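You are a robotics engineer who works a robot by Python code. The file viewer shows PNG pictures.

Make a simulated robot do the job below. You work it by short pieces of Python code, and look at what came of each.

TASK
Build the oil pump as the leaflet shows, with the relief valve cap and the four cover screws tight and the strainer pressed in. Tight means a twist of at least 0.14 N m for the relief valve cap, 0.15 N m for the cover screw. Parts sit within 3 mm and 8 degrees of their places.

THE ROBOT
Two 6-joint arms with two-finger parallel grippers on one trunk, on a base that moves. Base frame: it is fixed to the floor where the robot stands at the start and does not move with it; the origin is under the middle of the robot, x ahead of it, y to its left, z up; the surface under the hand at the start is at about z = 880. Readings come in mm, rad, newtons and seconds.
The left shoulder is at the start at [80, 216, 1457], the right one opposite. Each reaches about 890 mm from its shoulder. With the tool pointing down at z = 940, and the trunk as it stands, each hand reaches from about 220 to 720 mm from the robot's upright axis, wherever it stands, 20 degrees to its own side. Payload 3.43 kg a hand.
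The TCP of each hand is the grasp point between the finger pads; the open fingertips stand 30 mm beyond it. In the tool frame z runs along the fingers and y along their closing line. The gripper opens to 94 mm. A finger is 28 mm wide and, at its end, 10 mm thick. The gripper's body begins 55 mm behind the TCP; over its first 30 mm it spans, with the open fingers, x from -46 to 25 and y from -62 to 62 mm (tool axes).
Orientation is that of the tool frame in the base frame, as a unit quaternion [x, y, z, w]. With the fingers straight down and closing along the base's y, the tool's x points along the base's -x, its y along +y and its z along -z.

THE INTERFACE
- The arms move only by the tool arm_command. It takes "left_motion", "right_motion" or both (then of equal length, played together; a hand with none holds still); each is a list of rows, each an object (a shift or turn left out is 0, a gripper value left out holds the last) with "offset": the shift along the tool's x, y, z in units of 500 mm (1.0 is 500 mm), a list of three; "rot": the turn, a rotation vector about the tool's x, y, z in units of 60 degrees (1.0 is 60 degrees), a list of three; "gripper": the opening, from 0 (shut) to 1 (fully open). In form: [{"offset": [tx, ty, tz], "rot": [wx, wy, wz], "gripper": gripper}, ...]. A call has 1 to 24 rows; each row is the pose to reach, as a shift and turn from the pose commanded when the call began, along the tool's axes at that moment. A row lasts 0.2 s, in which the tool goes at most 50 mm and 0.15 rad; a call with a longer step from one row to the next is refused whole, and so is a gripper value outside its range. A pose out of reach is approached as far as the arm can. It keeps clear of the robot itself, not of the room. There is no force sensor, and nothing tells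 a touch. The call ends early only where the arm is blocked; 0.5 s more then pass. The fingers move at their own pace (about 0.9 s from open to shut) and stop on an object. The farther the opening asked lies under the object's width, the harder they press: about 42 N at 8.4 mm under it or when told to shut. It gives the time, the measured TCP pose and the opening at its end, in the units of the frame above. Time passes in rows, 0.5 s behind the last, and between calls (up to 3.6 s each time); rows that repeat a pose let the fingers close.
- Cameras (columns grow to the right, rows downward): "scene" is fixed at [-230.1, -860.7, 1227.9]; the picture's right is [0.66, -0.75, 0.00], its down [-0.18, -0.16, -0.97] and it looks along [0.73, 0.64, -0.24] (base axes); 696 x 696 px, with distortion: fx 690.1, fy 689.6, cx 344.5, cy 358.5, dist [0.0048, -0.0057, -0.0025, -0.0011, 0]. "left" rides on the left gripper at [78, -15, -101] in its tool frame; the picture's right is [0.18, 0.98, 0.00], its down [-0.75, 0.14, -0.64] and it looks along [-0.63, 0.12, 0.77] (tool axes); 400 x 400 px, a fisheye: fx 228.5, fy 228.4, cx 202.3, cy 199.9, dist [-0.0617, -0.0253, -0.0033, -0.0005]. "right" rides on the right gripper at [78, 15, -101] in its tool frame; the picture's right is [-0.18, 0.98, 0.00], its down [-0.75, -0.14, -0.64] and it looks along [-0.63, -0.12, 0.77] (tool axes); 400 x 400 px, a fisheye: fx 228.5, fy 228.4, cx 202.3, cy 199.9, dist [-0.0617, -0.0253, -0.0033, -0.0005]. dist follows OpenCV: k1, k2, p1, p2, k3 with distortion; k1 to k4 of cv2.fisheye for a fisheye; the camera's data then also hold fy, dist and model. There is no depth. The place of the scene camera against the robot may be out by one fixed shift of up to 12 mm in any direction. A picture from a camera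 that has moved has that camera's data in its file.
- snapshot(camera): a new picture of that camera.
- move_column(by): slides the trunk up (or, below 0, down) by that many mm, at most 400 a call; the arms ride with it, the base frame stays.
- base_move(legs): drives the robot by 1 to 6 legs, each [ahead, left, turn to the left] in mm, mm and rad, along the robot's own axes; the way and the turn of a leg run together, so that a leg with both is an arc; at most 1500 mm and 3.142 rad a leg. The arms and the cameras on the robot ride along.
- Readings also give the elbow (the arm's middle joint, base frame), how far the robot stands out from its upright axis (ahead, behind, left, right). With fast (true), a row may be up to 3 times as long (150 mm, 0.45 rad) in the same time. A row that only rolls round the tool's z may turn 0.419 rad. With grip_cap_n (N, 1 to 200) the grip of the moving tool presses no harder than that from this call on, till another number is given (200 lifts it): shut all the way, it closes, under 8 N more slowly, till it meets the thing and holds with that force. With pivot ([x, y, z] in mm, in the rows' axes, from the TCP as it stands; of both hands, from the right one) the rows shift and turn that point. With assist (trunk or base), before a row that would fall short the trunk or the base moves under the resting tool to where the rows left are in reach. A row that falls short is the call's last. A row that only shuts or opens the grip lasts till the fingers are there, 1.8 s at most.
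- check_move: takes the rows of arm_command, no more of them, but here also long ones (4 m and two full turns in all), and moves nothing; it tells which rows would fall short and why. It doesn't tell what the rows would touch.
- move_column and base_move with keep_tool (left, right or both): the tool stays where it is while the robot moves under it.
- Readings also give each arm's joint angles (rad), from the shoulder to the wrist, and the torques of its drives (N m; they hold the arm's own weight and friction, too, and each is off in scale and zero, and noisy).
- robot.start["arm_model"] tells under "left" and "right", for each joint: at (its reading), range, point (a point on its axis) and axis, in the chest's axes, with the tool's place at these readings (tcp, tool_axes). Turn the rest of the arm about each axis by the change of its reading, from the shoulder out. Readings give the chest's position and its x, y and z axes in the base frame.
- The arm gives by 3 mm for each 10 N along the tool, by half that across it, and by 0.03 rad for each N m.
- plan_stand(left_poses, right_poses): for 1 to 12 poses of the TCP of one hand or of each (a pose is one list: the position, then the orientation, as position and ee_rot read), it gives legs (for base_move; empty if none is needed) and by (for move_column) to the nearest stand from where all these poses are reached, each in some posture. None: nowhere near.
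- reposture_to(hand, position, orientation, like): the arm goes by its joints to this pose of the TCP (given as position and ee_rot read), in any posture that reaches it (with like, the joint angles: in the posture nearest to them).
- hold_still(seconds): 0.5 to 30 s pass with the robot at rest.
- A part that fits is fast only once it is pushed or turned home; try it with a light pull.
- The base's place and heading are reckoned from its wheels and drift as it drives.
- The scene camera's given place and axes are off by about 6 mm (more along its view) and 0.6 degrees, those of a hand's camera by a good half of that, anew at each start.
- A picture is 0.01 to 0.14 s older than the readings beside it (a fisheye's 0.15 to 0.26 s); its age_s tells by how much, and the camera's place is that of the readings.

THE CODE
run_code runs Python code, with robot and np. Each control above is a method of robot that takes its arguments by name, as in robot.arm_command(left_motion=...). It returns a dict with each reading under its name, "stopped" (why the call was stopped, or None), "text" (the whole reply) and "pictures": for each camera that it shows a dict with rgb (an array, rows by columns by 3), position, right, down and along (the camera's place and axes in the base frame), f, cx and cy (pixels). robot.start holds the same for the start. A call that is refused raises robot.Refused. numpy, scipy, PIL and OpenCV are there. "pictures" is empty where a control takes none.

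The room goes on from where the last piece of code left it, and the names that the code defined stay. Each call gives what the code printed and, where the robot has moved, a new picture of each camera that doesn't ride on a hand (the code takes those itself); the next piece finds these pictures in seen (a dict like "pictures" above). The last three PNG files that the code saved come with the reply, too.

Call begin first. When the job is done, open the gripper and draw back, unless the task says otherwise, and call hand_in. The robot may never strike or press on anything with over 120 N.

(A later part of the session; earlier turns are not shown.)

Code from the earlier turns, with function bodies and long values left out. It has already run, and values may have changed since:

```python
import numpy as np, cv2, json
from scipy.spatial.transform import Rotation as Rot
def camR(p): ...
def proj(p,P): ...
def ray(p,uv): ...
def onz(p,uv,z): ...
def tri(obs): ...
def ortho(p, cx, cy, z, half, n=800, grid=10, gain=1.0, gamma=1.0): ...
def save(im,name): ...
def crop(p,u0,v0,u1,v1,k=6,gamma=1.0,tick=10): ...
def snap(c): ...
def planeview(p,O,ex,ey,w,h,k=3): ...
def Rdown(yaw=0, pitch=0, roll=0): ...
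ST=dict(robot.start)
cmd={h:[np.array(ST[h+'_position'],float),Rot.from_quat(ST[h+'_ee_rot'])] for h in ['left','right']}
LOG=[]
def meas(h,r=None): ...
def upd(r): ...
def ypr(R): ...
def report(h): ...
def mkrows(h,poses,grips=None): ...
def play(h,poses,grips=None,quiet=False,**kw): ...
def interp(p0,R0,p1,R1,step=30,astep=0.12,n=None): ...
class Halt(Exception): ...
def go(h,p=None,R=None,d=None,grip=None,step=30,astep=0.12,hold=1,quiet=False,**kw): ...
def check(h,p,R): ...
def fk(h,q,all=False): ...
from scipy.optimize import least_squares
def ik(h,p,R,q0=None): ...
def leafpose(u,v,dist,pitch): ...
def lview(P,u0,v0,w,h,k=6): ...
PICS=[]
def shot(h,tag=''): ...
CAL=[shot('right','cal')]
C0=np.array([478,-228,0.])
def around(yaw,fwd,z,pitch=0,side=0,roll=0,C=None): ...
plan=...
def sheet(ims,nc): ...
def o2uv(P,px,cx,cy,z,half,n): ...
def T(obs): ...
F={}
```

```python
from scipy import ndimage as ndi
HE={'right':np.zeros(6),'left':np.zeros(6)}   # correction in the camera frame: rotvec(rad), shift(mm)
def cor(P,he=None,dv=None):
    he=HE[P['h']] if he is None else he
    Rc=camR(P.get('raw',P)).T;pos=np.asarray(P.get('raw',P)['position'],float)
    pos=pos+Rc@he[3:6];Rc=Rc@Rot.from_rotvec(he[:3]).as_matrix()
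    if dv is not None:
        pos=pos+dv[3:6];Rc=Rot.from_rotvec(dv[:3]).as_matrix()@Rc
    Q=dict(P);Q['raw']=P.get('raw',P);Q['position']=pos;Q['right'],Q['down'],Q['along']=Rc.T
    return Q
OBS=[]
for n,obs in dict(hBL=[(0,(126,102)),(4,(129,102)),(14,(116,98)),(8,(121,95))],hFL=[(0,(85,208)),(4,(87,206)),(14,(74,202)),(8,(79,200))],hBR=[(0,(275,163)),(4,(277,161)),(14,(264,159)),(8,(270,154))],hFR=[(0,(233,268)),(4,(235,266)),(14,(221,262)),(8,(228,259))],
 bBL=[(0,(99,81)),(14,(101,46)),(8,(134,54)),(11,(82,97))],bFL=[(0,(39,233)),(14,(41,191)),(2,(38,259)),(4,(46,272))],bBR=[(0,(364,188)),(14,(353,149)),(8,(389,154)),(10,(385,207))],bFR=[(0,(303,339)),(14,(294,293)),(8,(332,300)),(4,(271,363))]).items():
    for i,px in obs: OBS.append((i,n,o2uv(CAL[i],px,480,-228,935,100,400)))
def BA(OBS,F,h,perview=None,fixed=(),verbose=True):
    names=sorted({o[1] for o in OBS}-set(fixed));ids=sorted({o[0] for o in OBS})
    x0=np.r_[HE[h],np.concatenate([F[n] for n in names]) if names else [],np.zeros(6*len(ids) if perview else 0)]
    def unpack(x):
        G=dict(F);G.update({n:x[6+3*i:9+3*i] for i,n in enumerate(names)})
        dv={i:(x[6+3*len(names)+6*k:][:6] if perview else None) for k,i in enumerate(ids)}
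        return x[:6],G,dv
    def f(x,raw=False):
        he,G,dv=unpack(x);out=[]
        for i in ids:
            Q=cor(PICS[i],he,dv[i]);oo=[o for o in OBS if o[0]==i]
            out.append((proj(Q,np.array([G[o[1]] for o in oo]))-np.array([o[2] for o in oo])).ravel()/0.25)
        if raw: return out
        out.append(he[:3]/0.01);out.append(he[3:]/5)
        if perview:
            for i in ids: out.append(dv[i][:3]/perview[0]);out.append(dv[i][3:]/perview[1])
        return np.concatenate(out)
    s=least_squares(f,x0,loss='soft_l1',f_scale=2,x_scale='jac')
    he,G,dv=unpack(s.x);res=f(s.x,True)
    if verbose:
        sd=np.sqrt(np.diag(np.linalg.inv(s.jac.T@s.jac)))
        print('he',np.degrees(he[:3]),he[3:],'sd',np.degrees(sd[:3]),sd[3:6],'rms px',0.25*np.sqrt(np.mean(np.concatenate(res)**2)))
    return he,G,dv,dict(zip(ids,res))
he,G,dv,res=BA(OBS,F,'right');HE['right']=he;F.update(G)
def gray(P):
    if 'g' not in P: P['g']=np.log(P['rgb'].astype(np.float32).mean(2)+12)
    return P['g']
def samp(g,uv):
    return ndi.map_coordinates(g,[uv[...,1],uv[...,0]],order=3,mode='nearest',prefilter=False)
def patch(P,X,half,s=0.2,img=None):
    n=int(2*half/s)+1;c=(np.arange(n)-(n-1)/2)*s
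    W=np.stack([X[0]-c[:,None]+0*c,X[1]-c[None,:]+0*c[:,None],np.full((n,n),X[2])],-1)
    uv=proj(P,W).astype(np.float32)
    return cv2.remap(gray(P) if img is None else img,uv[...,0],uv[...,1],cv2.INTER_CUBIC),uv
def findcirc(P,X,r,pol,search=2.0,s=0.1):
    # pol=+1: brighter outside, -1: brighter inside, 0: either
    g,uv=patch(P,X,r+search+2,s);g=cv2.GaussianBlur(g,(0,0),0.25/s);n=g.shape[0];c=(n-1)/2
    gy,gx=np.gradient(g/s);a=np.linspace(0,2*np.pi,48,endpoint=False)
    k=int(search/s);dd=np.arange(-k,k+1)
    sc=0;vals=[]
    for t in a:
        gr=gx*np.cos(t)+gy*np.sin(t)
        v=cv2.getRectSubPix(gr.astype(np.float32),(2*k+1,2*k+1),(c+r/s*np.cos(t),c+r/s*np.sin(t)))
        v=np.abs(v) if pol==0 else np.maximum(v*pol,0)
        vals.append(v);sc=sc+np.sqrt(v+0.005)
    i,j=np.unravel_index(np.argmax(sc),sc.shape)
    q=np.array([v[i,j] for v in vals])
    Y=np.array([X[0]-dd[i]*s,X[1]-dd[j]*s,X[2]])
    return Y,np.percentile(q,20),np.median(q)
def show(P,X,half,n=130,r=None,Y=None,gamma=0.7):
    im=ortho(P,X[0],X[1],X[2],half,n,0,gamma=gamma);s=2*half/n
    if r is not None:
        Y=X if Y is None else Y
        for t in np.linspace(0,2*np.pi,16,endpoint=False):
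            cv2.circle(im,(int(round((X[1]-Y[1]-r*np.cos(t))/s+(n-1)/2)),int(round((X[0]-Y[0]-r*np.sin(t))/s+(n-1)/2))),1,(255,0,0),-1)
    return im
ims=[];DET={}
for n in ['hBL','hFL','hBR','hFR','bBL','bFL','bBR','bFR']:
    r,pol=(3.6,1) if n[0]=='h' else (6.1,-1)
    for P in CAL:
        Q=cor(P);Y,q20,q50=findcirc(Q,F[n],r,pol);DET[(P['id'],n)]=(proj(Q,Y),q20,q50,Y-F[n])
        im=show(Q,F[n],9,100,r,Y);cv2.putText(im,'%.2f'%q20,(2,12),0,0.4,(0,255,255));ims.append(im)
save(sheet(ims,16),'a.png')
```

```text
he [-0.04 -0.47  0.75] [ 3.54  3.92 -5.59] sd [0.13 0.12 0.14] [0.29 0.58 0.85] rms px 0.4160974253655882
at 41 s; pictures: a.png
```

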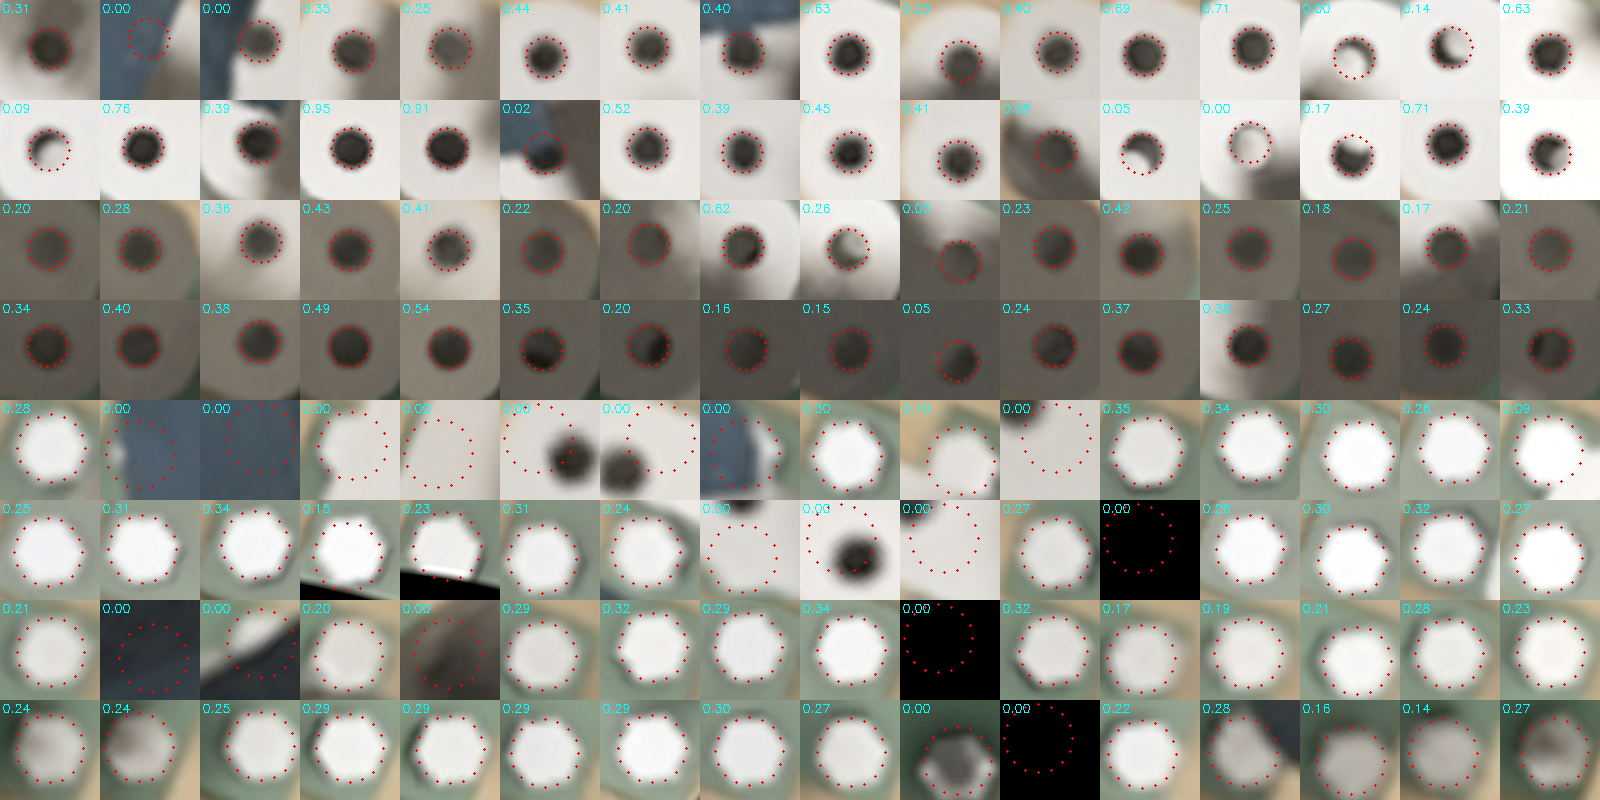

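```python
OBS=[(i,n,v[0]) for (i,n),v in DET.items() if v[1]>0.135 and (i,n) not in [(3,'bFL'),(4,'bFL'),(14,'hBL'),(13,'hFL'),(12,'bFR')]]
he,G,dv,res=BA(OBS,F,'right',perview=(0.002,0.8))
HE['right']=he;F.update(G)
for n in G: print(n,G[n])
Rc0=Rot.from_rotvec(np.mean([(P['mR'].inv()*Rot.from_matrix(camR(P).T)).as_rotvec() for P in CAL],0))
pc0=np.mean([P['mR'].inv().apply(P['position']-P['mp']) for P in CAL],0);print(pc0)
MOUNT={'right':(pc0,Rc0)}
def tcp_from_cam(Q,h,he):
    pc,Rc=MOUNT[h];pc=pc+Rc.apply(he[3:6]);Rc=Rc*Rot.from_rotvec(he[:3])
    R=Rot.from_matrix(camR(Q).T)*Rc.inv();return np.asarray(Q['position'])-R.apply(pc),R
E=[]
for P in CAL:
    i=P['id'];Q=cor(P,he,dv[i]);pt,Rt=tcp_from_cam(Q,'right',he);pc,Rcc=tcp_from_cam(cor(P),'right',he)
    tip=lambda p,R:p+R.apply([0,0,50])
    e=[tip(pt,Rt)-tip(P['cp'],P['cR']),tip(pt,Rt)-tip(P['mp'],P['mR']),tip(pt,Rt)-tip(pc,Rcc)];E.append(e)
    print(i,len(res[i])//2,round(0.25*np.std(res[i]),2),'true-cmd',e[0],'true-meas',e[1],'true-cam',e[2],np.degrees(dv[i][:3]))
E=np.array(E);print(E.mean(0),E.std(0))
```

```text
he [-0.22 -0.21  0.32] [ 3.13  1.88 -2.91] sd [0.09 0.18 0.18] [0.44 0.92 1.61] rms px 0.12275451308333579
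hBL [ 530.82 -189.57  936.71]
hFL [ 477.94 -167.83  936.58]
hBR [ 500.03 -264.28  936.48]
hFR [ 447.23 -242.62  936.21]
bBL [ 560.26 -174.25  893.81]
bFL [ 467.67 -135.87  892.82]
bBR [ 493.86 -335.95  893.1 ]
bFR [ 401.17 -298.    892.57]
tower [ 458.59 -292.18  945.68]
cap [ 370.16 -212.53  889.29]
[ 78.08  14.44 -99.92]
0 7 0.12 true-cmd [-0.56 -1.03  0.31] true-meas [-0.27 -0.05 -0.69] true-cam [-0.39 -0.19 -0.5 ] [ 0.02  0.04 -0.01]
1 5 0.09 true-cmd [ 0.01 -0.32  0.98] true-meas [-0.15 -0.73 -0.52] true-cam [-0.21 -1.39  0.98] [-0.09  0.03  0.11]
2 5 0.12 true-cmd [ 0.81 -0.63  0.55] true-meas [1.17 0.56 0.35] true-cam [-0.2   0.83 -0.81] [0.   0.03 0.08]
3 6 0.12 true-cmd [-0.82 -0.05  1.89] true-meas [0.58 0.2  1.57] true-cam [-0.58  0.91  0.63] [ 0.01 -0.01  0.14]
4 5 0.08 true-cmd [-0.19  0.05  0.39] true-meas [ 0.18 -1.28  1.29] true-cam [-0.24  0.25 -0.24] [-0.02 -0.    0.04]
5 6 0.13 true-cmd [0.56 0.2  0.32] true-meas [ 1.87 -1.15  0.12] true-cam [ 0.71 -1.15  0.53] [-0.06 -0.11 -0.1 ]
6 7 0.07 true-cmd [-0.17  0.23  0.48] true-meas [ 1.14 -0.82  0.88] true-cam [-0.13  0.01 -0.85] [ 0.01  0.05 -0.14]
7 6 0.16 true-cmd [-0.22  0.59 -0.25] true-meas [ 0.68 -0.55  0.75] true-cam [ 0.38 -0.48 -0.8 ] [-0.04  0.05 -0.4 ]
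8 7 0.14 true-cmd [-0.68  0.35  0.29] true-meas [ 0.18 -0.37 -0.01] true-cam [0.3  0.18 0.11] [-0.02  0.01 -0.32]
9 2 0.16 true-cmd [-0.68 -0.73 -0.52] true-meas [ 0.44 -1.18 -1.63] true-cam [1.71 0.96 0.07] [ 0.04 -0.07 -0.04]
10 5 0.11 true-cmd [-1.39 -0.46  0.24] true-meas [-0.99 -1.16 -0.76] true-cam [-0.88  0.61  0.5 ] [ 0.04  0.03 -0.03]
11 6 0.09 true-cmd [0.29 0.59 0.36] true-meas [ 1.1   0.95 -0.8 ] true-cam [ 0.92 -0.7   0.24] [-0.   -0.06  0.07]
12 6 0.11 true-cmd [ 0.59 -0.62  0.4 ] true-meas [ 1.02 -0.77 -1.2 ] true-cam [-0.12 -0.04  0.35] [-0.05  0.02  0.16]
13 6 0.17 true-cmd [-0.11 -0.28  0.02] true-meas [0.16 0.72 0.32] true-cam [ 1.52  0.13 -0.38] [0.04 0.03 0.17]
14 7 0.14 true-cmd [-0.5  -0.51 -0.08] true-meas [ 0.57 -1.68 -0.58] true-cam [-0.44 -0.67  0.43] [ 0.03 -0.02  0.3 ]
15 7 0.12 true-cmd [-0.02  0.01  0.18] true-meas [0.04 0.34 0.78] true-cam [ 0.25  0.18 -0.18] [ 0.05 -0.03 -0.24]
[[-0.19 -0.16  0.35]
 [ 0.48 -0.43 -0.01]
 [ 0.16 -0.03  0.  ]] [[0.56 0.47 0.52]
 [0.67 0.78 0.89]
 [0.71 0.68 0.55]]
at 41 s; pictures: none, as the robot has not moved
```

```python
# mount: camera in tool frame (pc, Rc); GIV = mount implied by the given data
GIV={'right':(pc0,Rc0)}
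MOUNT={'right':(pc0+Rc0.apply(he[3:6]),Rc0*Rot.from_rotvec(he[:3]))}
def fused(P,wc=1.0):
    h=P['h'];pc,Rc=GIV[h];raw=P.get('raw',P)
    R2=Rot.from_matrix(camR(raw).T)*Rc.inv()
    Rm=Rot.concatenate([P['mR'],R2,P['cR']]).mean(weights=[1,1,0.5*wc+1e-9])
    p2=np.asarray(raw['position'])-Rm.apply(pc)
    return (P['mp']+p2+1.5*wc*P['cp'])/(2+1.5*wc),Rm
def camat(P,p,R,mount=None):
    pc,Rc=mount or MOUNT[P['h']]
    Q=dict(P);Q['raw']=P.get('raw',P);Q['position']=p+R.apply(pc);Q['right'],Q['down'],Q['along']=(R*Rc).as_matrix().T;Q['tp'],Q['tR']=p,R
    return Q
def cor(P,wc=1.0): return camat(P,*fused(P,wc))
def BA(OBS,F,h,fixed=(),sig=(0.0015,0.35)):
    names=sorted({o[1] for o in OBS}-set(fixed));ids=sorted({o[0] for o in OBS});nb=6+3*len(names)
    FU={i:fused(PICS[i]) for i in ids};pc,Rc=GIV[h]
    x0=np.r_[(Rc.inv()*MOUNT[h][1]).as_rotvec(),MOUNT[h][0]-pc,np.concatenate([F[n] for n in names]) if names else [],np.zeros(6*len(ids))]
    def unpack(x):
        G=dict(F);G.update({n:x[6+3*i:9+3*i] for i,n in enumerate(names)})
        m=(pc+x[3:6],Rc*Rot.from_rotvec(x[:3]))
        V={}
        for k,i in enumerate(ids):
            d=x[nb+6*k:][:6];V[i]=camat(PICS[i],FU[i][0]+d[3:],Rot.from_rotvec(d[:3])*FU[i][1],m)
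        return m,G,V
    def f(x,raw=False):
        m,G,V=unpack(x);out=[]
        for i in ids:
            oo=[o for o in OBS if o[0]==i]
            out.append((proj(V[i],np.array([G[o[1]] for o in oo]))-np.array([o[2] for o in oo])).ravel()/0.2)
        if raw: return np.concatenate(out)
        out+=[x[:3]/0.007,x[3:6]/3];d=x[nb:].reshape(-1,6);out+=[(d[:,:3]/sig[0]).ravel(),(d[:,3:]/sig[1]).ravel()]
        return np.concatenate(out)
    s=least_squares(f,x0,loss='soft_l1',f_scale=2,x_scale='jac')
    m,G,V=unpack(s.x);sd=np.sqrt(np.diag(np.linalg.inv(s.jac.T@s.jac)));d=s.x[nb:].reshape(-1,6)
    print('mount',m[0],np.degrees(s.x[:3]),'sd',sd[3:6],np.degrees(sd[:3]),'rms px',0.2*np.sqrt(np.mean(f(s.x,True)**2)),'view sd',np.degrees(d[:,:3]).std(0),d[:,3:].std(0))
    return m,G,V
m,G,V=BA(OBS,F,'right');MOUNT['right']=m;F.update(G)
for n in G: print(n,G[n])
PO=np.mean([F[n] for n in ['hBL','hFL','hBR','hFR']],0)
dx=F['hBL']+F['hBR']-F['hFL']-F['hFR'];dy=F['hBL']+F['hFL']-F['hBR']-F['hFR'];dx2=F['bBL']+F['bBR']-F['bFL']-F['bFR'];dy2=F['bBL']+F['bFL']-F['bBR']-F['bFR']
print([np.degrees(np.arctan2(d[1],d[0])) for d in (dx,dy,dx2,dy2)],[np.linalg.norm(d)/2 for d in (dx,dy,dx2,dy2)])
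PYAW=np.degrees(np.arctan2(dy2[1]+dy[1],dy2[0]+dy[0]))-90
PR=Rot.from_euler('z',PYAW,degrees=True)
def W(x,y=None,z=None): return PO+PR.apply(np.array(x if y is None else [x,y,z],float))
def Lc(X): return PR.inv().apply(np.array(X)-PO)
for n in G: print(n,Lc(G[n]))
def local(Q):
    U=dict(Q);U['position']=Lc(Q['position'])
    for k in ['right','down','along']: U[k]=PR.inv().apply(Q[k])
    return U
def stack(Vs,cx,cy,z,half,n=700,grid=10):
    acc=[]
    for Q in Vs:
        im=ortho(Q,cx,cy,z,half,n,0).astype(np.float32).mean(2);g=cv2.GaussianBlur(np.log(im+12),(0,0),0.3*n/2/half)
        gy,gx=np.gradient(g*n/2/half);acc.append(np.sqrt(np.hypot(gx,gy)))
    a=np.mean(acc,0);a=np.clip((a-a.min())/(np.percentile(a,99.7)-a.min())*255,0,255).astype(np.uint8)
    im=np.dstack([a]*3);s=2*half/n
    for x in np.arange(np.ceil((cx-half)/grid)*grid,cx+half,grid):
        r=int(round((cx-x)/s+(n-1)/2));cv2.putText(im,'%g'%x,(2,r+4),0,0.4,(0,255,255),1)
        for y in np.arange(np.ceil((cy-half)/grid)*grid,cy+half,grid):
            k=int(round((cy-y)/s+(n-1)/2));cv2.circle(im,(k,r),1,(255,0,0),-1);cv2.putText(im,'%g'%y,(k-10,12),0,0.4,(0,255,255),1)
    return im
VL=[local(V[i]) for i in V]
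save(stack(VL,0,-20,0,80,1280),'a.png')
save(sheet([stack(VL,-3,0,z,36,500) for z in (-20,-22,-24,-26,-28,-30)],3),'b.png')
save(sheet([stack(VL,0,-82,z,18,400,5) for z in (2,4,6,8,10,12,14,16)],4),'c.png')
```

```text
mount [  78.58   17.98 -105.82] [-0.17 -0.25  0.39] sd [0.44 0.31 0.77] [0.07 0.13 0.13] rms px 0.12370327881935234 view sd [0.03 0.04 0.17] [0.35 0.3  0.32]
hBL [ 531.45 -188.76  936.42]
hFL [ 477.75 -166.65  936.34]
hBR [ 500.11 -264.57  936.17]
hFR [ 446.54 -242.53  935.93]
bBL [ 561.41 -173.18  892.81]
bFL [ 467.38 -134.13  891.79]
bBR [ 493.8  -337.37  891.99]
bFR [ 399.74 -298.71  891.54]
tower [ 458.59 -292.18  945.68]
cap [ 370.16 -212.53  889.29]
[np.float64(-22.370792688049093), np.float64(67.58970743673022), np.float64(-22.448162267646925), np.float64(67.63869154381068)] [np.float64(57.99840614089128), np.float64(82.03857339287504), np.float64(101.76114266455087), np.float64(177.7547685013102)]
hBL [29.06 41.02  0.2 ]
hFL [-29.01  41.02   0.13]
hBR [ 28.94 -41.01  -0.05]
hFR [-28.99 -41.03  -0.28]
bBL [ 50.83  66.83 -43.41]
bFL [-50.98  67.15 -44.43]
bBR [  50.82 -110.74  -44.23]
bFR [ -50.88 -110.79  -44.68]
tower [  1.06 -82.35   9.46]
cap [-111.04  -42.36  -46.93]
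at 41 s; pictures: a.png, b.png, c.png
```

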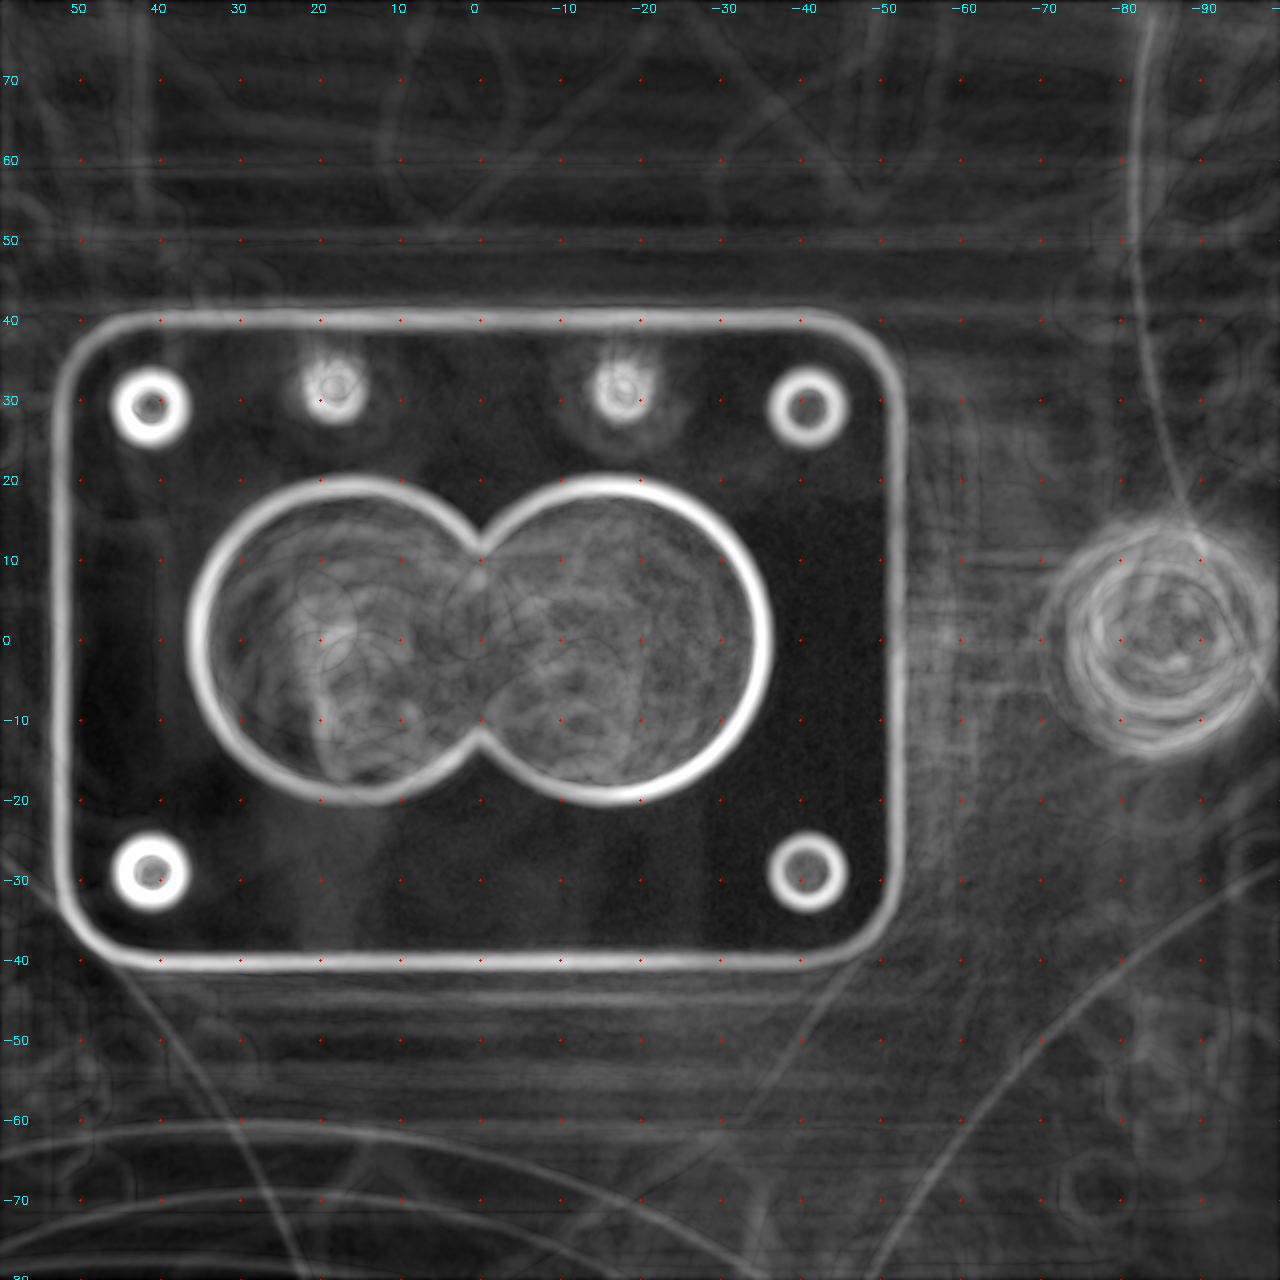

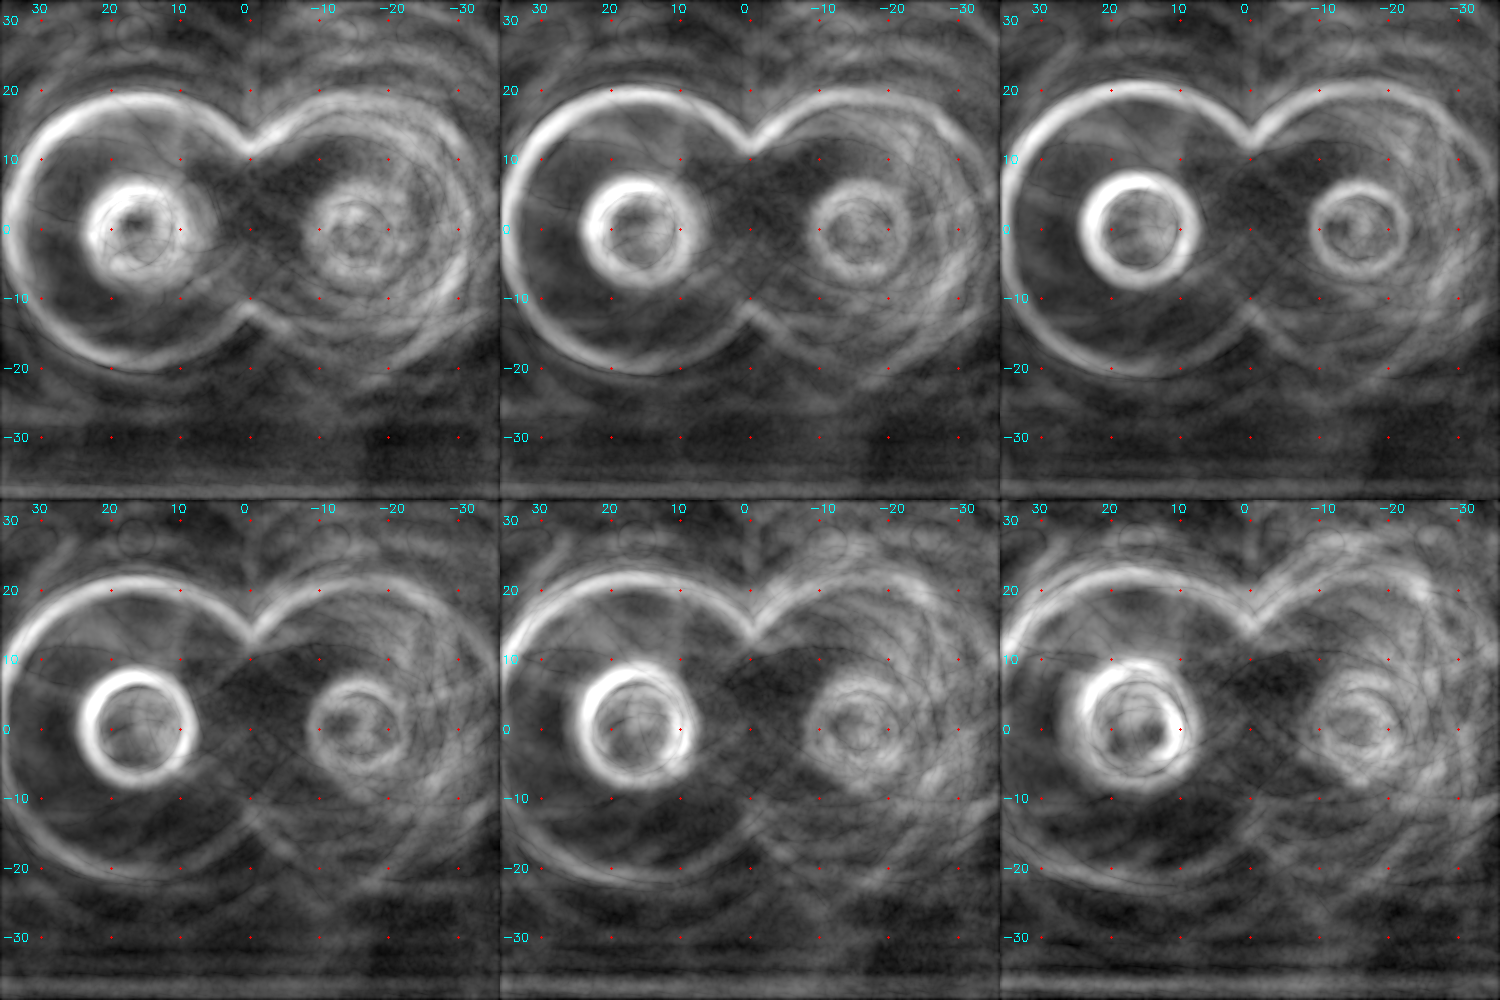

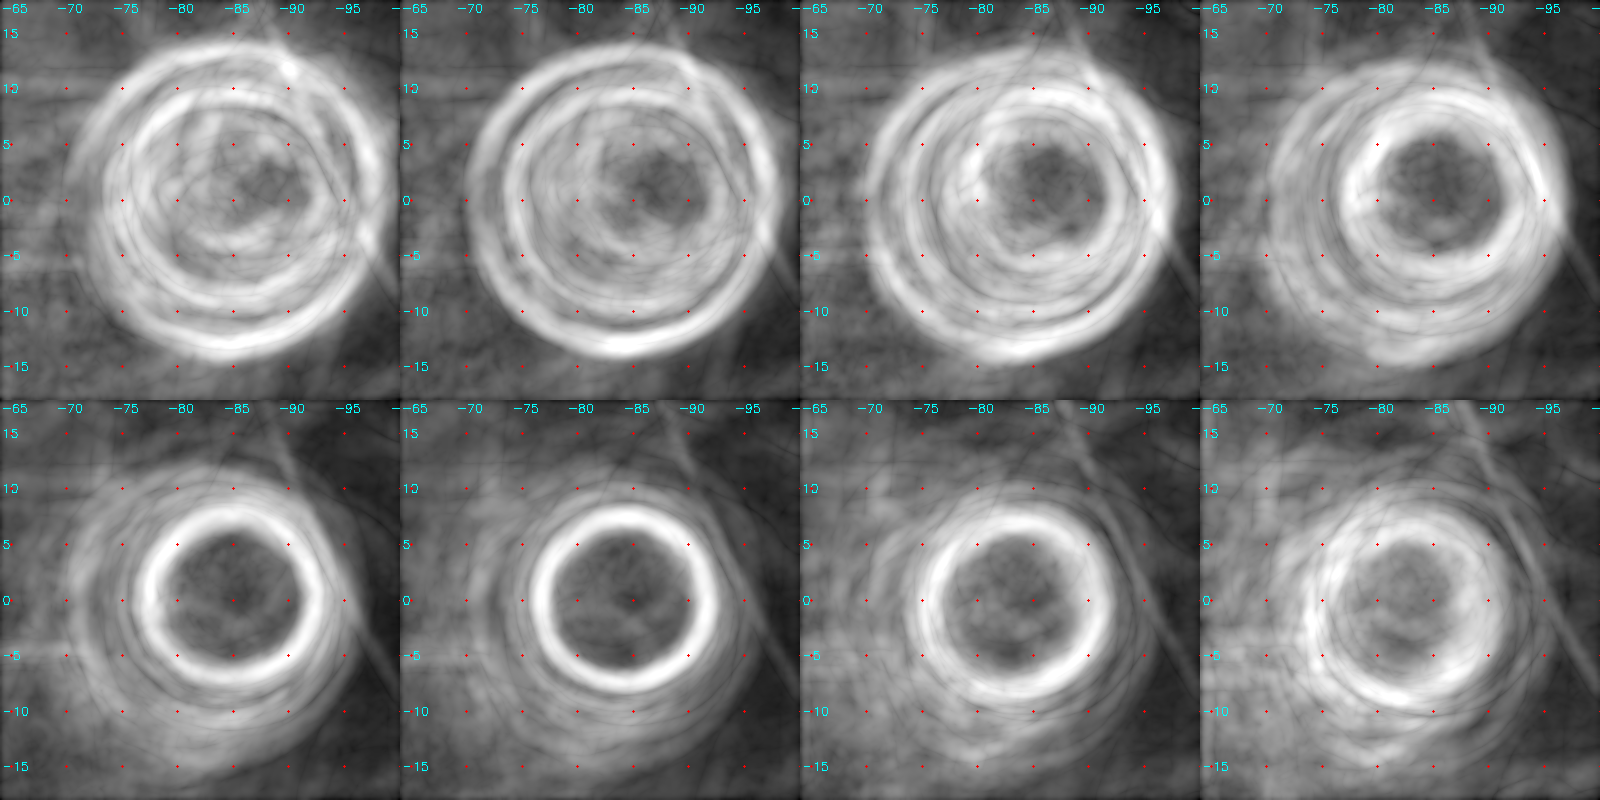

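```python
print(PO,PYAW)
save(sheet([stack(VL,0,-22,z,112,800,20) for z in (-46,-48,-50,-52)],2),'a.png')
b0=np.array(ST['robot x, y, heading']);pre={h:meas(h) for h in cmd}
r=robot.base_move(legs=[[0,0,np.radians(-22.4)]]);upd(r);print(r['text'])
b1=np.array(ST['robot x, y, heading'])
def carry(b0,b1):
    Rz=Rot.from_euler('z',b1[2]-b0[2])
    for h in cmd:
        cmd[h]=[Rz.apply(cmd[h][0]-[b0[0],b0[1],0])+[b1[0],b1[1],0],Rz*cmd[h][1]];report(h)
carry(b0,b1)
```

```text
[ 488.96 -215.62  936.22] -22.376776813243993
time_s: 43.0
left_position: [504.2, -168.3, 1030.1]
left_ee_rot: [0.198, 0.98, 0.001, 0.001]
left_width: 94.0
left_joint angles: [-0.374, 0.387, 0.0, 1.52, 0.0, -1.908, 0.374]
left_joint torques: [0.63, 15.93, -0.19, 5.14, -0.18, -0.03, -0.09]
left_elbow: [281.1, 47.5, 1164.0]
right_position: [387.3, -430.1, 1010.6]
right_ee_rot: [0.381, 0.924, 0.0, -0.003]
right_width: 94.0
right_joint angles: [0.07, 0.274, 0.0, 1.627, 0.002, -1.906, 0.316]
right_joint torques: [0.12, 14.87, -0.51, 6.43, -0.14, 0.01, -0.08]
right_elbow: [111.8, -289.8, 1147.5]
trunk travel left (down, up): [-818.0, 22.0]
robot x, y, heading: [-3.4, 5.5, -0.402]
stands out: [580.0, 377.0, 363.0, 362.0]
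chest position: [0.9, 0.4, 1487.0]
chest axes: [[0.9212, -0.389, -0.0004], [0.389, 0.9212, -0.0008], [0.0007, 0.0006, 1.0]]
left t=43.0 p=[ 504.2 -168.3 1030.1] ypr=[-22.84   0.09   0.14] err=[ 3.   -1.61  0.  ] rerr=[ 0.09 -0.14  0.25] w=94.0 q=[-0.37  0.39  0.    1.52  0.   -1.91  0.37] 
right t=43.0 p=[ 387.3 -430.1 1010.6] ypr=[-44.82  -0.32  -0.13] err=[ 3.39 -1.93  0.6 ] rerr=[0.13 0.32 0.27] w=94.0 q=[ 0.07  0.27  0.    1.63  0.   -1.91  0.32]
at 43 s; pictures: scene, a.png
```

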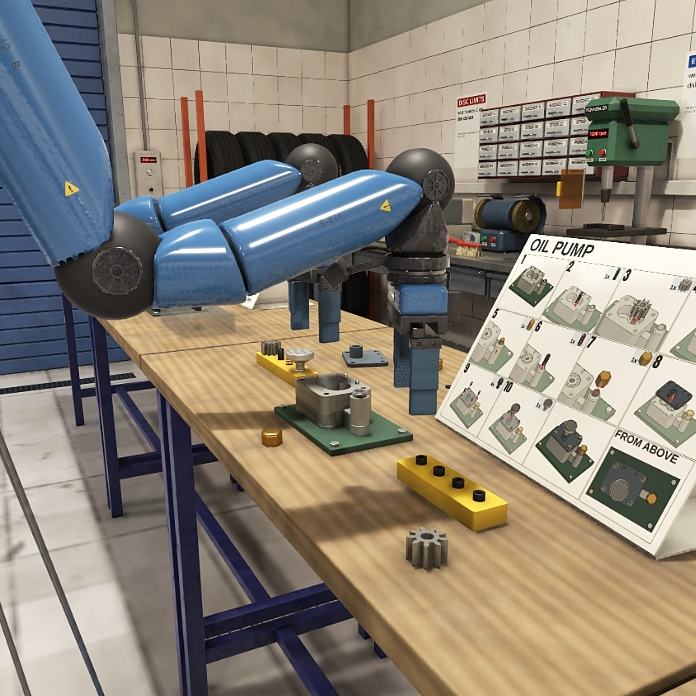

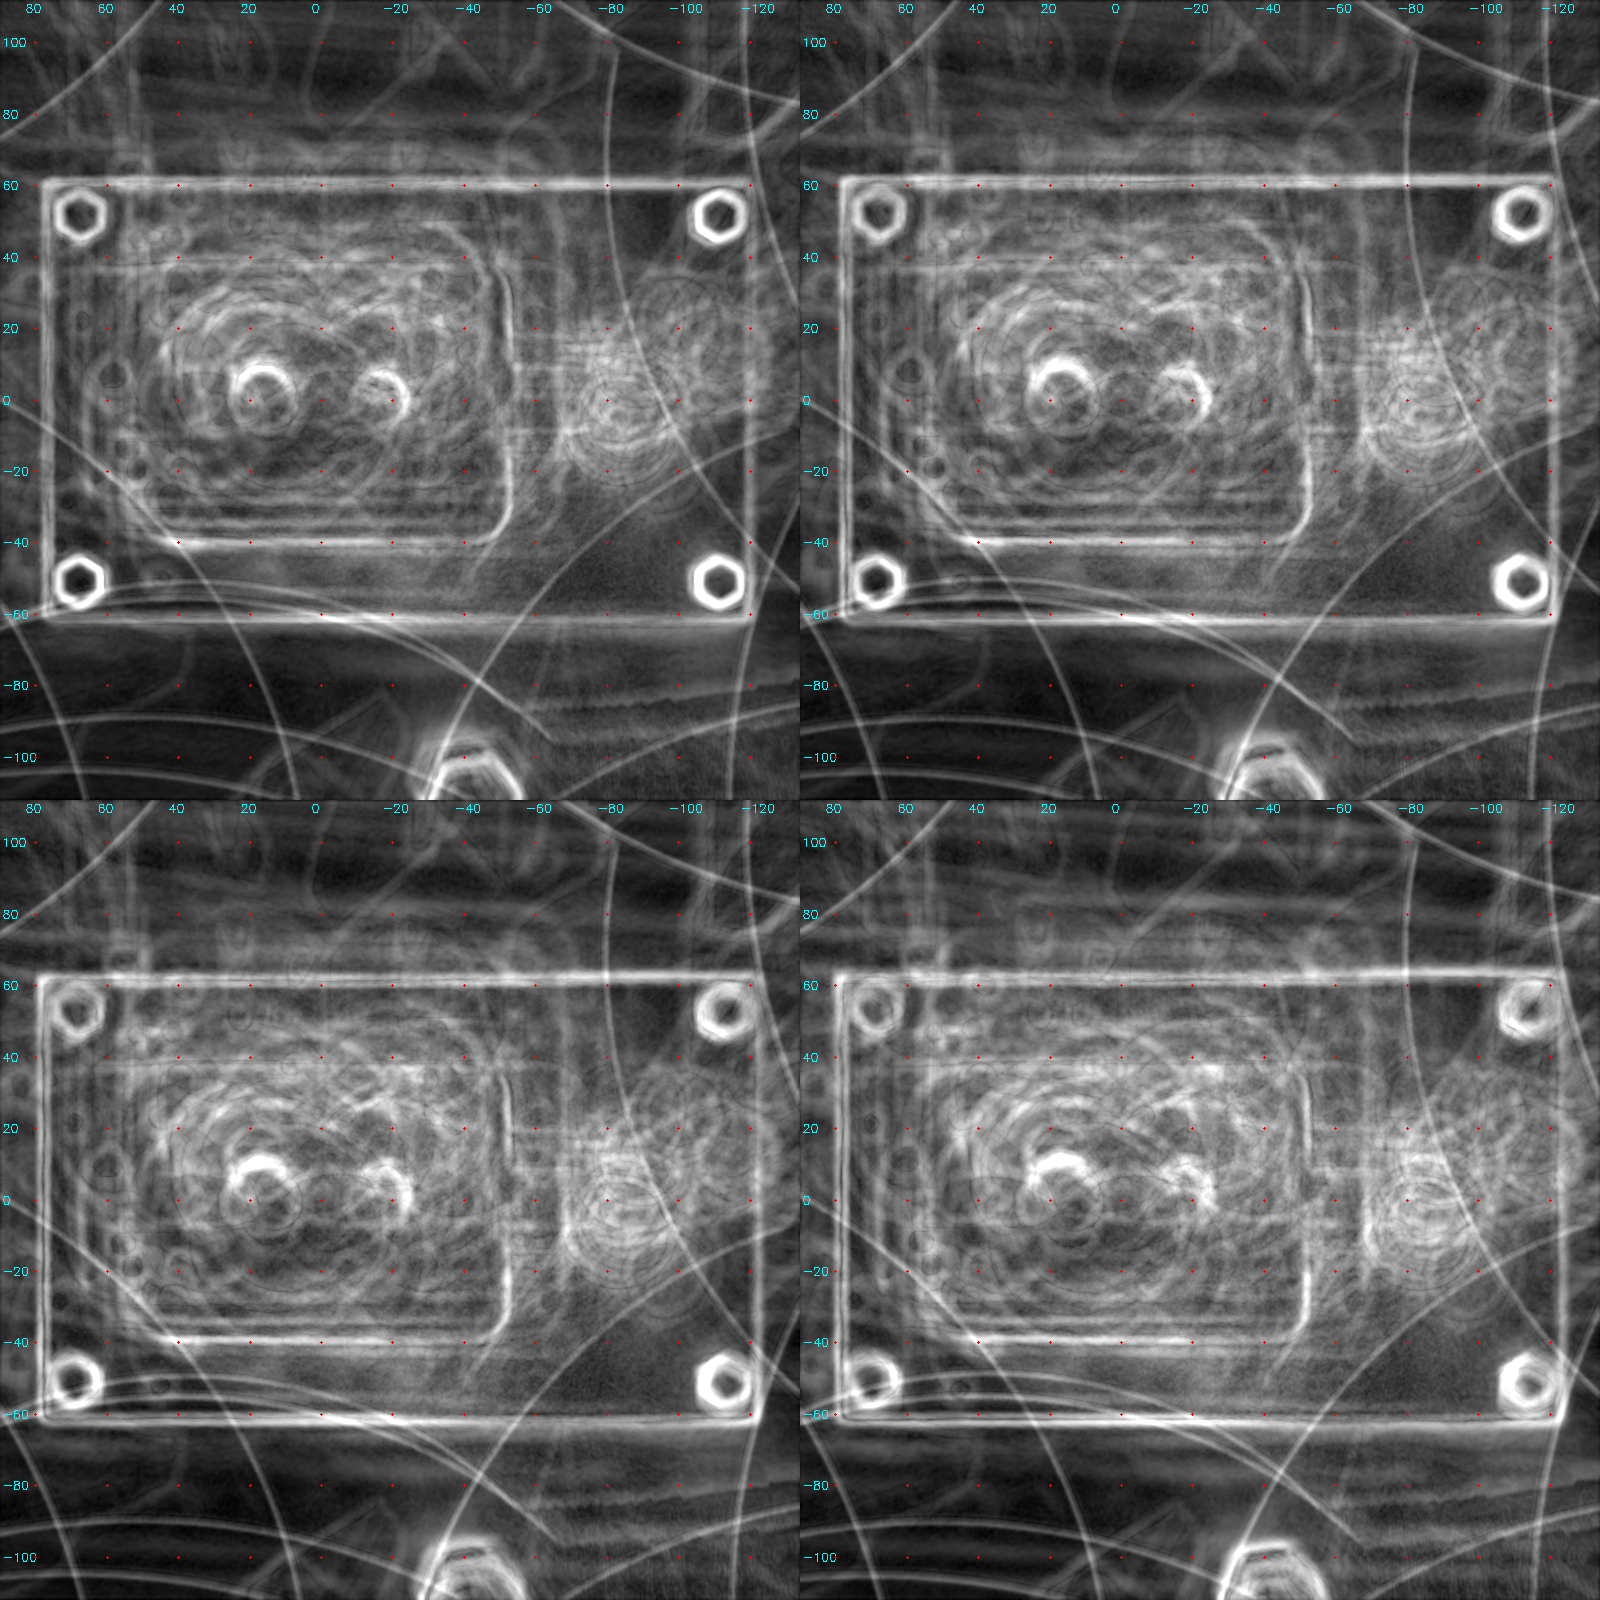

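```python
def RL(yaw=0,pitch=0,roll=0): return PR*Rdown(yaw,pitch,roll)
def gl(h,p=None,yaw=None,pitch=0,roll=0,d=None,**kw):
    kw.setdefault('astep',0.14)
    return go(h,None if p is None else W(p),None if yaw is None else RL(yaw,pitch,roll),d=None if d is None else PR.apply(d),**kw)
def report(h):
    p,R=meas(h);dp=PR.inv().apply(p-cmd[h][0]);dr=PR.inv().apply(np.degrees((R*cmd[h][1].inv()).as_rotvec()))
    print(f"{h} t={ST['time_s']} cmdL={Lc(cmd[h][0])} ypr={ypr(PR.inv()*cmd[h][1])} err={dp} rerr={dr} w={ST[h+'_width']} q={np.array(ST[h+'_joint angles'])[[0,1,3,4,5,6]]}", ('STOP '+str(ST['stopped'])) if ST['stopped'] else '')
def ikl(h,p,yaw=0,pitch=0,roll=0):
    s=1 if h=='left' else -1
    q,e,m=ik(h,W(p),RL(yaw,pitch,roll),[-0.3,0.3,0,1.6,0,-1.8,s*np.radians(yaw)+0.3]);return q[[0,1,3,4,5,6]],round(e,2),round(m,2)
def aroundL(yaw,fwd,z,pitch=0,C=(0,-12)):
    a=np.radians(yaw);return [C[0]+fwd*np.cos(a),C[1]+fwd*np.sin(a),z],yaw,pitch
planL=[(0,20,60,0),(0,-20,64,0),(0,40,64,20),(0,20,64,35),(45,20,64,0),(90,20,64,0),(125,15,64,0),(40,30,74,20),(-40,30,74,20),(-45,20,64,0),(-90,15,64,0),(-135,10,64,0),(-170,10,64,0),(-90,30,64,15),(-70,10,64,35),(0,60,74,0),(0,20,110,0),(0,20,130,20)]
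for a in planL: print(a,ikl('left',*aroundL(*a)))
planR=[([-10,-260,70],0,0),([-10,-330,50],0,0),([-40,-380,40],0,0),([-60,-400,50],-45,0),([-60,-360,50],45,0)]
for a in planR: print(a,ikl('right',*a))
```

```text
(0, 20, 60, 0) (array([-0.46,  0.51,  1.21, -0.  , -1.72,  0.47]), np.float64(0.0), np.float64(0.28))
(0, -20, 64, 0) (array([-0.5 ,  0.41,  1.4 , -0.  , -1.8 ,  0.51]), np.float64(0.0), np.float64(0.21))
(0, 40, 64, 20) (array([-0.51,  0.38,  1.4 , -0.17, -1.47,  0.51]), np.float64(0.0), np.float64(0.53))
(0, 20, 64, 35) (array([-0.59,  0.2 ,  1.57, -0.35, -1.27,  0.61]), np.float64(0.0), np.float64(0.74))
(45, 20, 64, 0) (array([-0.44,  0.48,  1.28, -0.  , -1.76,  1.24]), np.float64(0.0), np.float64(0.25))
(90, 20, 64, 0) (array([-0.45,  0.43,  1.36, -0.  , -1.79,  2.02]), np.float64(0.0), np.float64(0.22))
(125, 15, 64, 0) (array([-0.47,  0.42,  1.38, -0.  , -1.79,  2.66]), np.float64(0.0), np.float64(0.21))
(40, 30, 74, 20) (array([-0.56,  0.42,  1.37, -0.33, -1.67,  1.21]), np.float64(0.0), np.float64(0.34))
(-40, 30, 74, 20) (array([-0.46,  0.34,  1.49,  0.08, -1.49, -0.22]), np.float64(0.0), np.float64(0.52))
(-45, 20, 64, 0) (array([-0.49,  0.52,  1.21, -0.  , -1.73, -0.29]), np.float64(0.0), np.float64(0.28))
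(-90, 15, 64, 0) (array([-0.51,  0.48,  1.28, -0.  , -1.76, -1.06]), np.float64(0.0), np.float64(0.25))
(-135, 10, 64, 0) (array([-0.5 ,  0.45,  1.33, -0.  , -1.78, -1.85]), np.float64(0.0), np.float64(0.23))
(-170, 10, 64, 0) (array([-0.49,  0.43,  1.35, -0.  , -1.78, -2.47]), np.float64(0.0), np.float64(0.22))
(-90, 30, 64, 15) (array([-0.44,  0.42,  1.34,  0.24, -1.65, -1.09]), np.float64(0.0), np.float64(0.36))
(-70, 10, 64, 35) (array([-0.32,  0.23,  1.53,  0.47, -1.38, -0.9 ]), np.float64(0.0), np.float64(0.63))
(0, 60, 74, 0) (array([-0.43,  0.64,  1.04, -0.  , -1.68,  0.44]), np.float64(0.0), np.float64(0.33))
(0, 20, 110, 0) (array([-0.46,  0.53,  1.34, -0.  , -1.87,  0.47]), np.float64(0.0), np.float64(0.14))
(0, 20, 130, 20) (array([-0.53,  0.36,  1.63, -0.18, -1.69,  0.49]), np.float64(0.0), np.float64(0.32))
([-10, -260, 70], 0, 0) (array([ 0.12,  0.28,  1.6 ,  0.  , -1.88, -0.13]), np.float64(0.0), np.float64(0.13))
([-10, -330, 50], 0, 0) (array([ 0.27,  0.31,  1.49,  0.  , -1.8 , -0.28]), np.float64(0.0), np.float64(0.2))
([-40, -380, 40], 0, 0) (array([ 0.39,  0.28,  1.51,  0.  , -1.79, -0.4 ]), np.float64(0.0), np.float64(0.22))
([-60, -400, 50], -45, 0) (array([ 0.45,  0.25,  1.58,  0.  , -1.83,  0.32]), np.float64(0.0), np.float64(0.18))
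([-60, -360, 50], 45, 0) (array([ 0.37,  0.21,  1.64,  0.  , -1.85, -1.16]), np.float64(0.0), np.float64(0.16))
at 43 s; pictures: none, as the robot has not moved
```

```python
SR=[]
for a in planR:
    gl('right',*a,hold=2);SR.append(shot('right','survR'))
gl('right',[-30,-380,70],0)
CALL=[]
for a in planL:
    gl('left',*aroundL(*a),hold=2,quiet=True);CALL.append(shot('left','calL'))
report('left')
def syncest(h,n):
    L=[l for l in LOG if l[0]==h][-n:]
    dr=np.mean([(Rot.from_quat(l[3][h+'_ee_rot'])*Rot.from_quat(l[2]).inv()).as_rotvec() for l in L],0)
    dp=np.array([np.array(l[3][h+'_position'])-l[1] for l in L]);return dp.mean(0),dp.std(0),dr
print(syncest('left',20),syncest('right',7))
Rc1=Rot.from_rotvec(np.mean([(P['mR'].inv()*Rot.from_matrix(camR(P).T)).as_rotvec() for P in CALL],0))
pc1=np.mean([P['mR'].inv().apply(P['position']-P['mp']) for P in CALL],0);print(pc1)
GIV['left']=(pc1,Rc1);MOUNT['left']=(pc1,Rc1)
save(sheet([ortho(local(cor(P,0)),0,-12,0,100,320,0) for P in CALL],5),'a.png')
save(sheet([ortho(local(cor(P,0)),-30,-320,-36,130,530,20) for P in SR],3),'b.png')
```

```text
right t=44.0 cmdL=[ -10. -260.   70.] ypr=[ 0. -0.  0.] err=[ 3.15 -1.69 -1.32] rerr=[0.11 0.61 0.  ] w=94.0 q=[ 0.12  0.3   1.58  0.   -1.89 -0.13] 
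right t=45.4 cmdL=[ -10. -330.   50.] ypr=[ 0. -0.  0.] err=[ 3.25 -0.75 -0.92] rerr=[0.   0.58 0.  ] w=94.0 q=[ 0.27  0.33  1.47 -0.   -1.81 -0.28] 
right t=46.6 cmdL=[ -40. -380.   40.] ypr=[ 0. -0.  0.] err=[ 3.62 -0.15  0.18] rerr=[0.   0.58 0.  ] w=94.0 q=[ 0.39  0.29  1.5  -0.   -1.79 -0.4 ] 
right t=48.3 cmdL=[ -60. -400.   50.] ypr=[-45.  -0.   0.] err=[ 3.97 -1.76 -0.12] rerr=[-0.04  0.36  0.38] w=94.0 q=[ 0.45  0.27  1.56 -0.   -1.83  0.32] 
right t=51.1 cmdL=[ -60. -360.   50.] ypr=[45. -0.  0.] err=[ 3.35 -0.59  1.68] rerr=[0.   0.41 0.11] w=94.0 q=[ 0.36  0.22  1.63 -0.01 -1.85 -1.16] 
right t=52.7 cmdL=[ -30. -380.   70.] ypr=[ 0. -0.  0.] err=[ 4.94 -1.11 -0.02] rerr=[0.27 0.4  0.12] w=94.0 q=[ 0.38  0.33  1.53  0.   -1.87 -0.39] 
left t=83.9 cmdL=[ 20. -12. 130.] ypr=[-0. 20.  0.] err=[ 4.76 -2.33  0.98] rerr=[0.38 0.02 0.33] w=94.0 q=[-0.53  0.38  1.61 -0.18 -1.69  0.49] 
(array([ 2.72, -3.15, -0.34]), array([0.67, 0.69, 0.87]), array([0., 0., 0.])) (array([ 2.63, -2.06, -0.16]), array([1.15, 0.89, 0.9 ]), array([0.  , 0.01, 0.  ]))
[ 77.51 -14.7  -99.76]
at 84 s; pictures: scene, a.png, b.png
```

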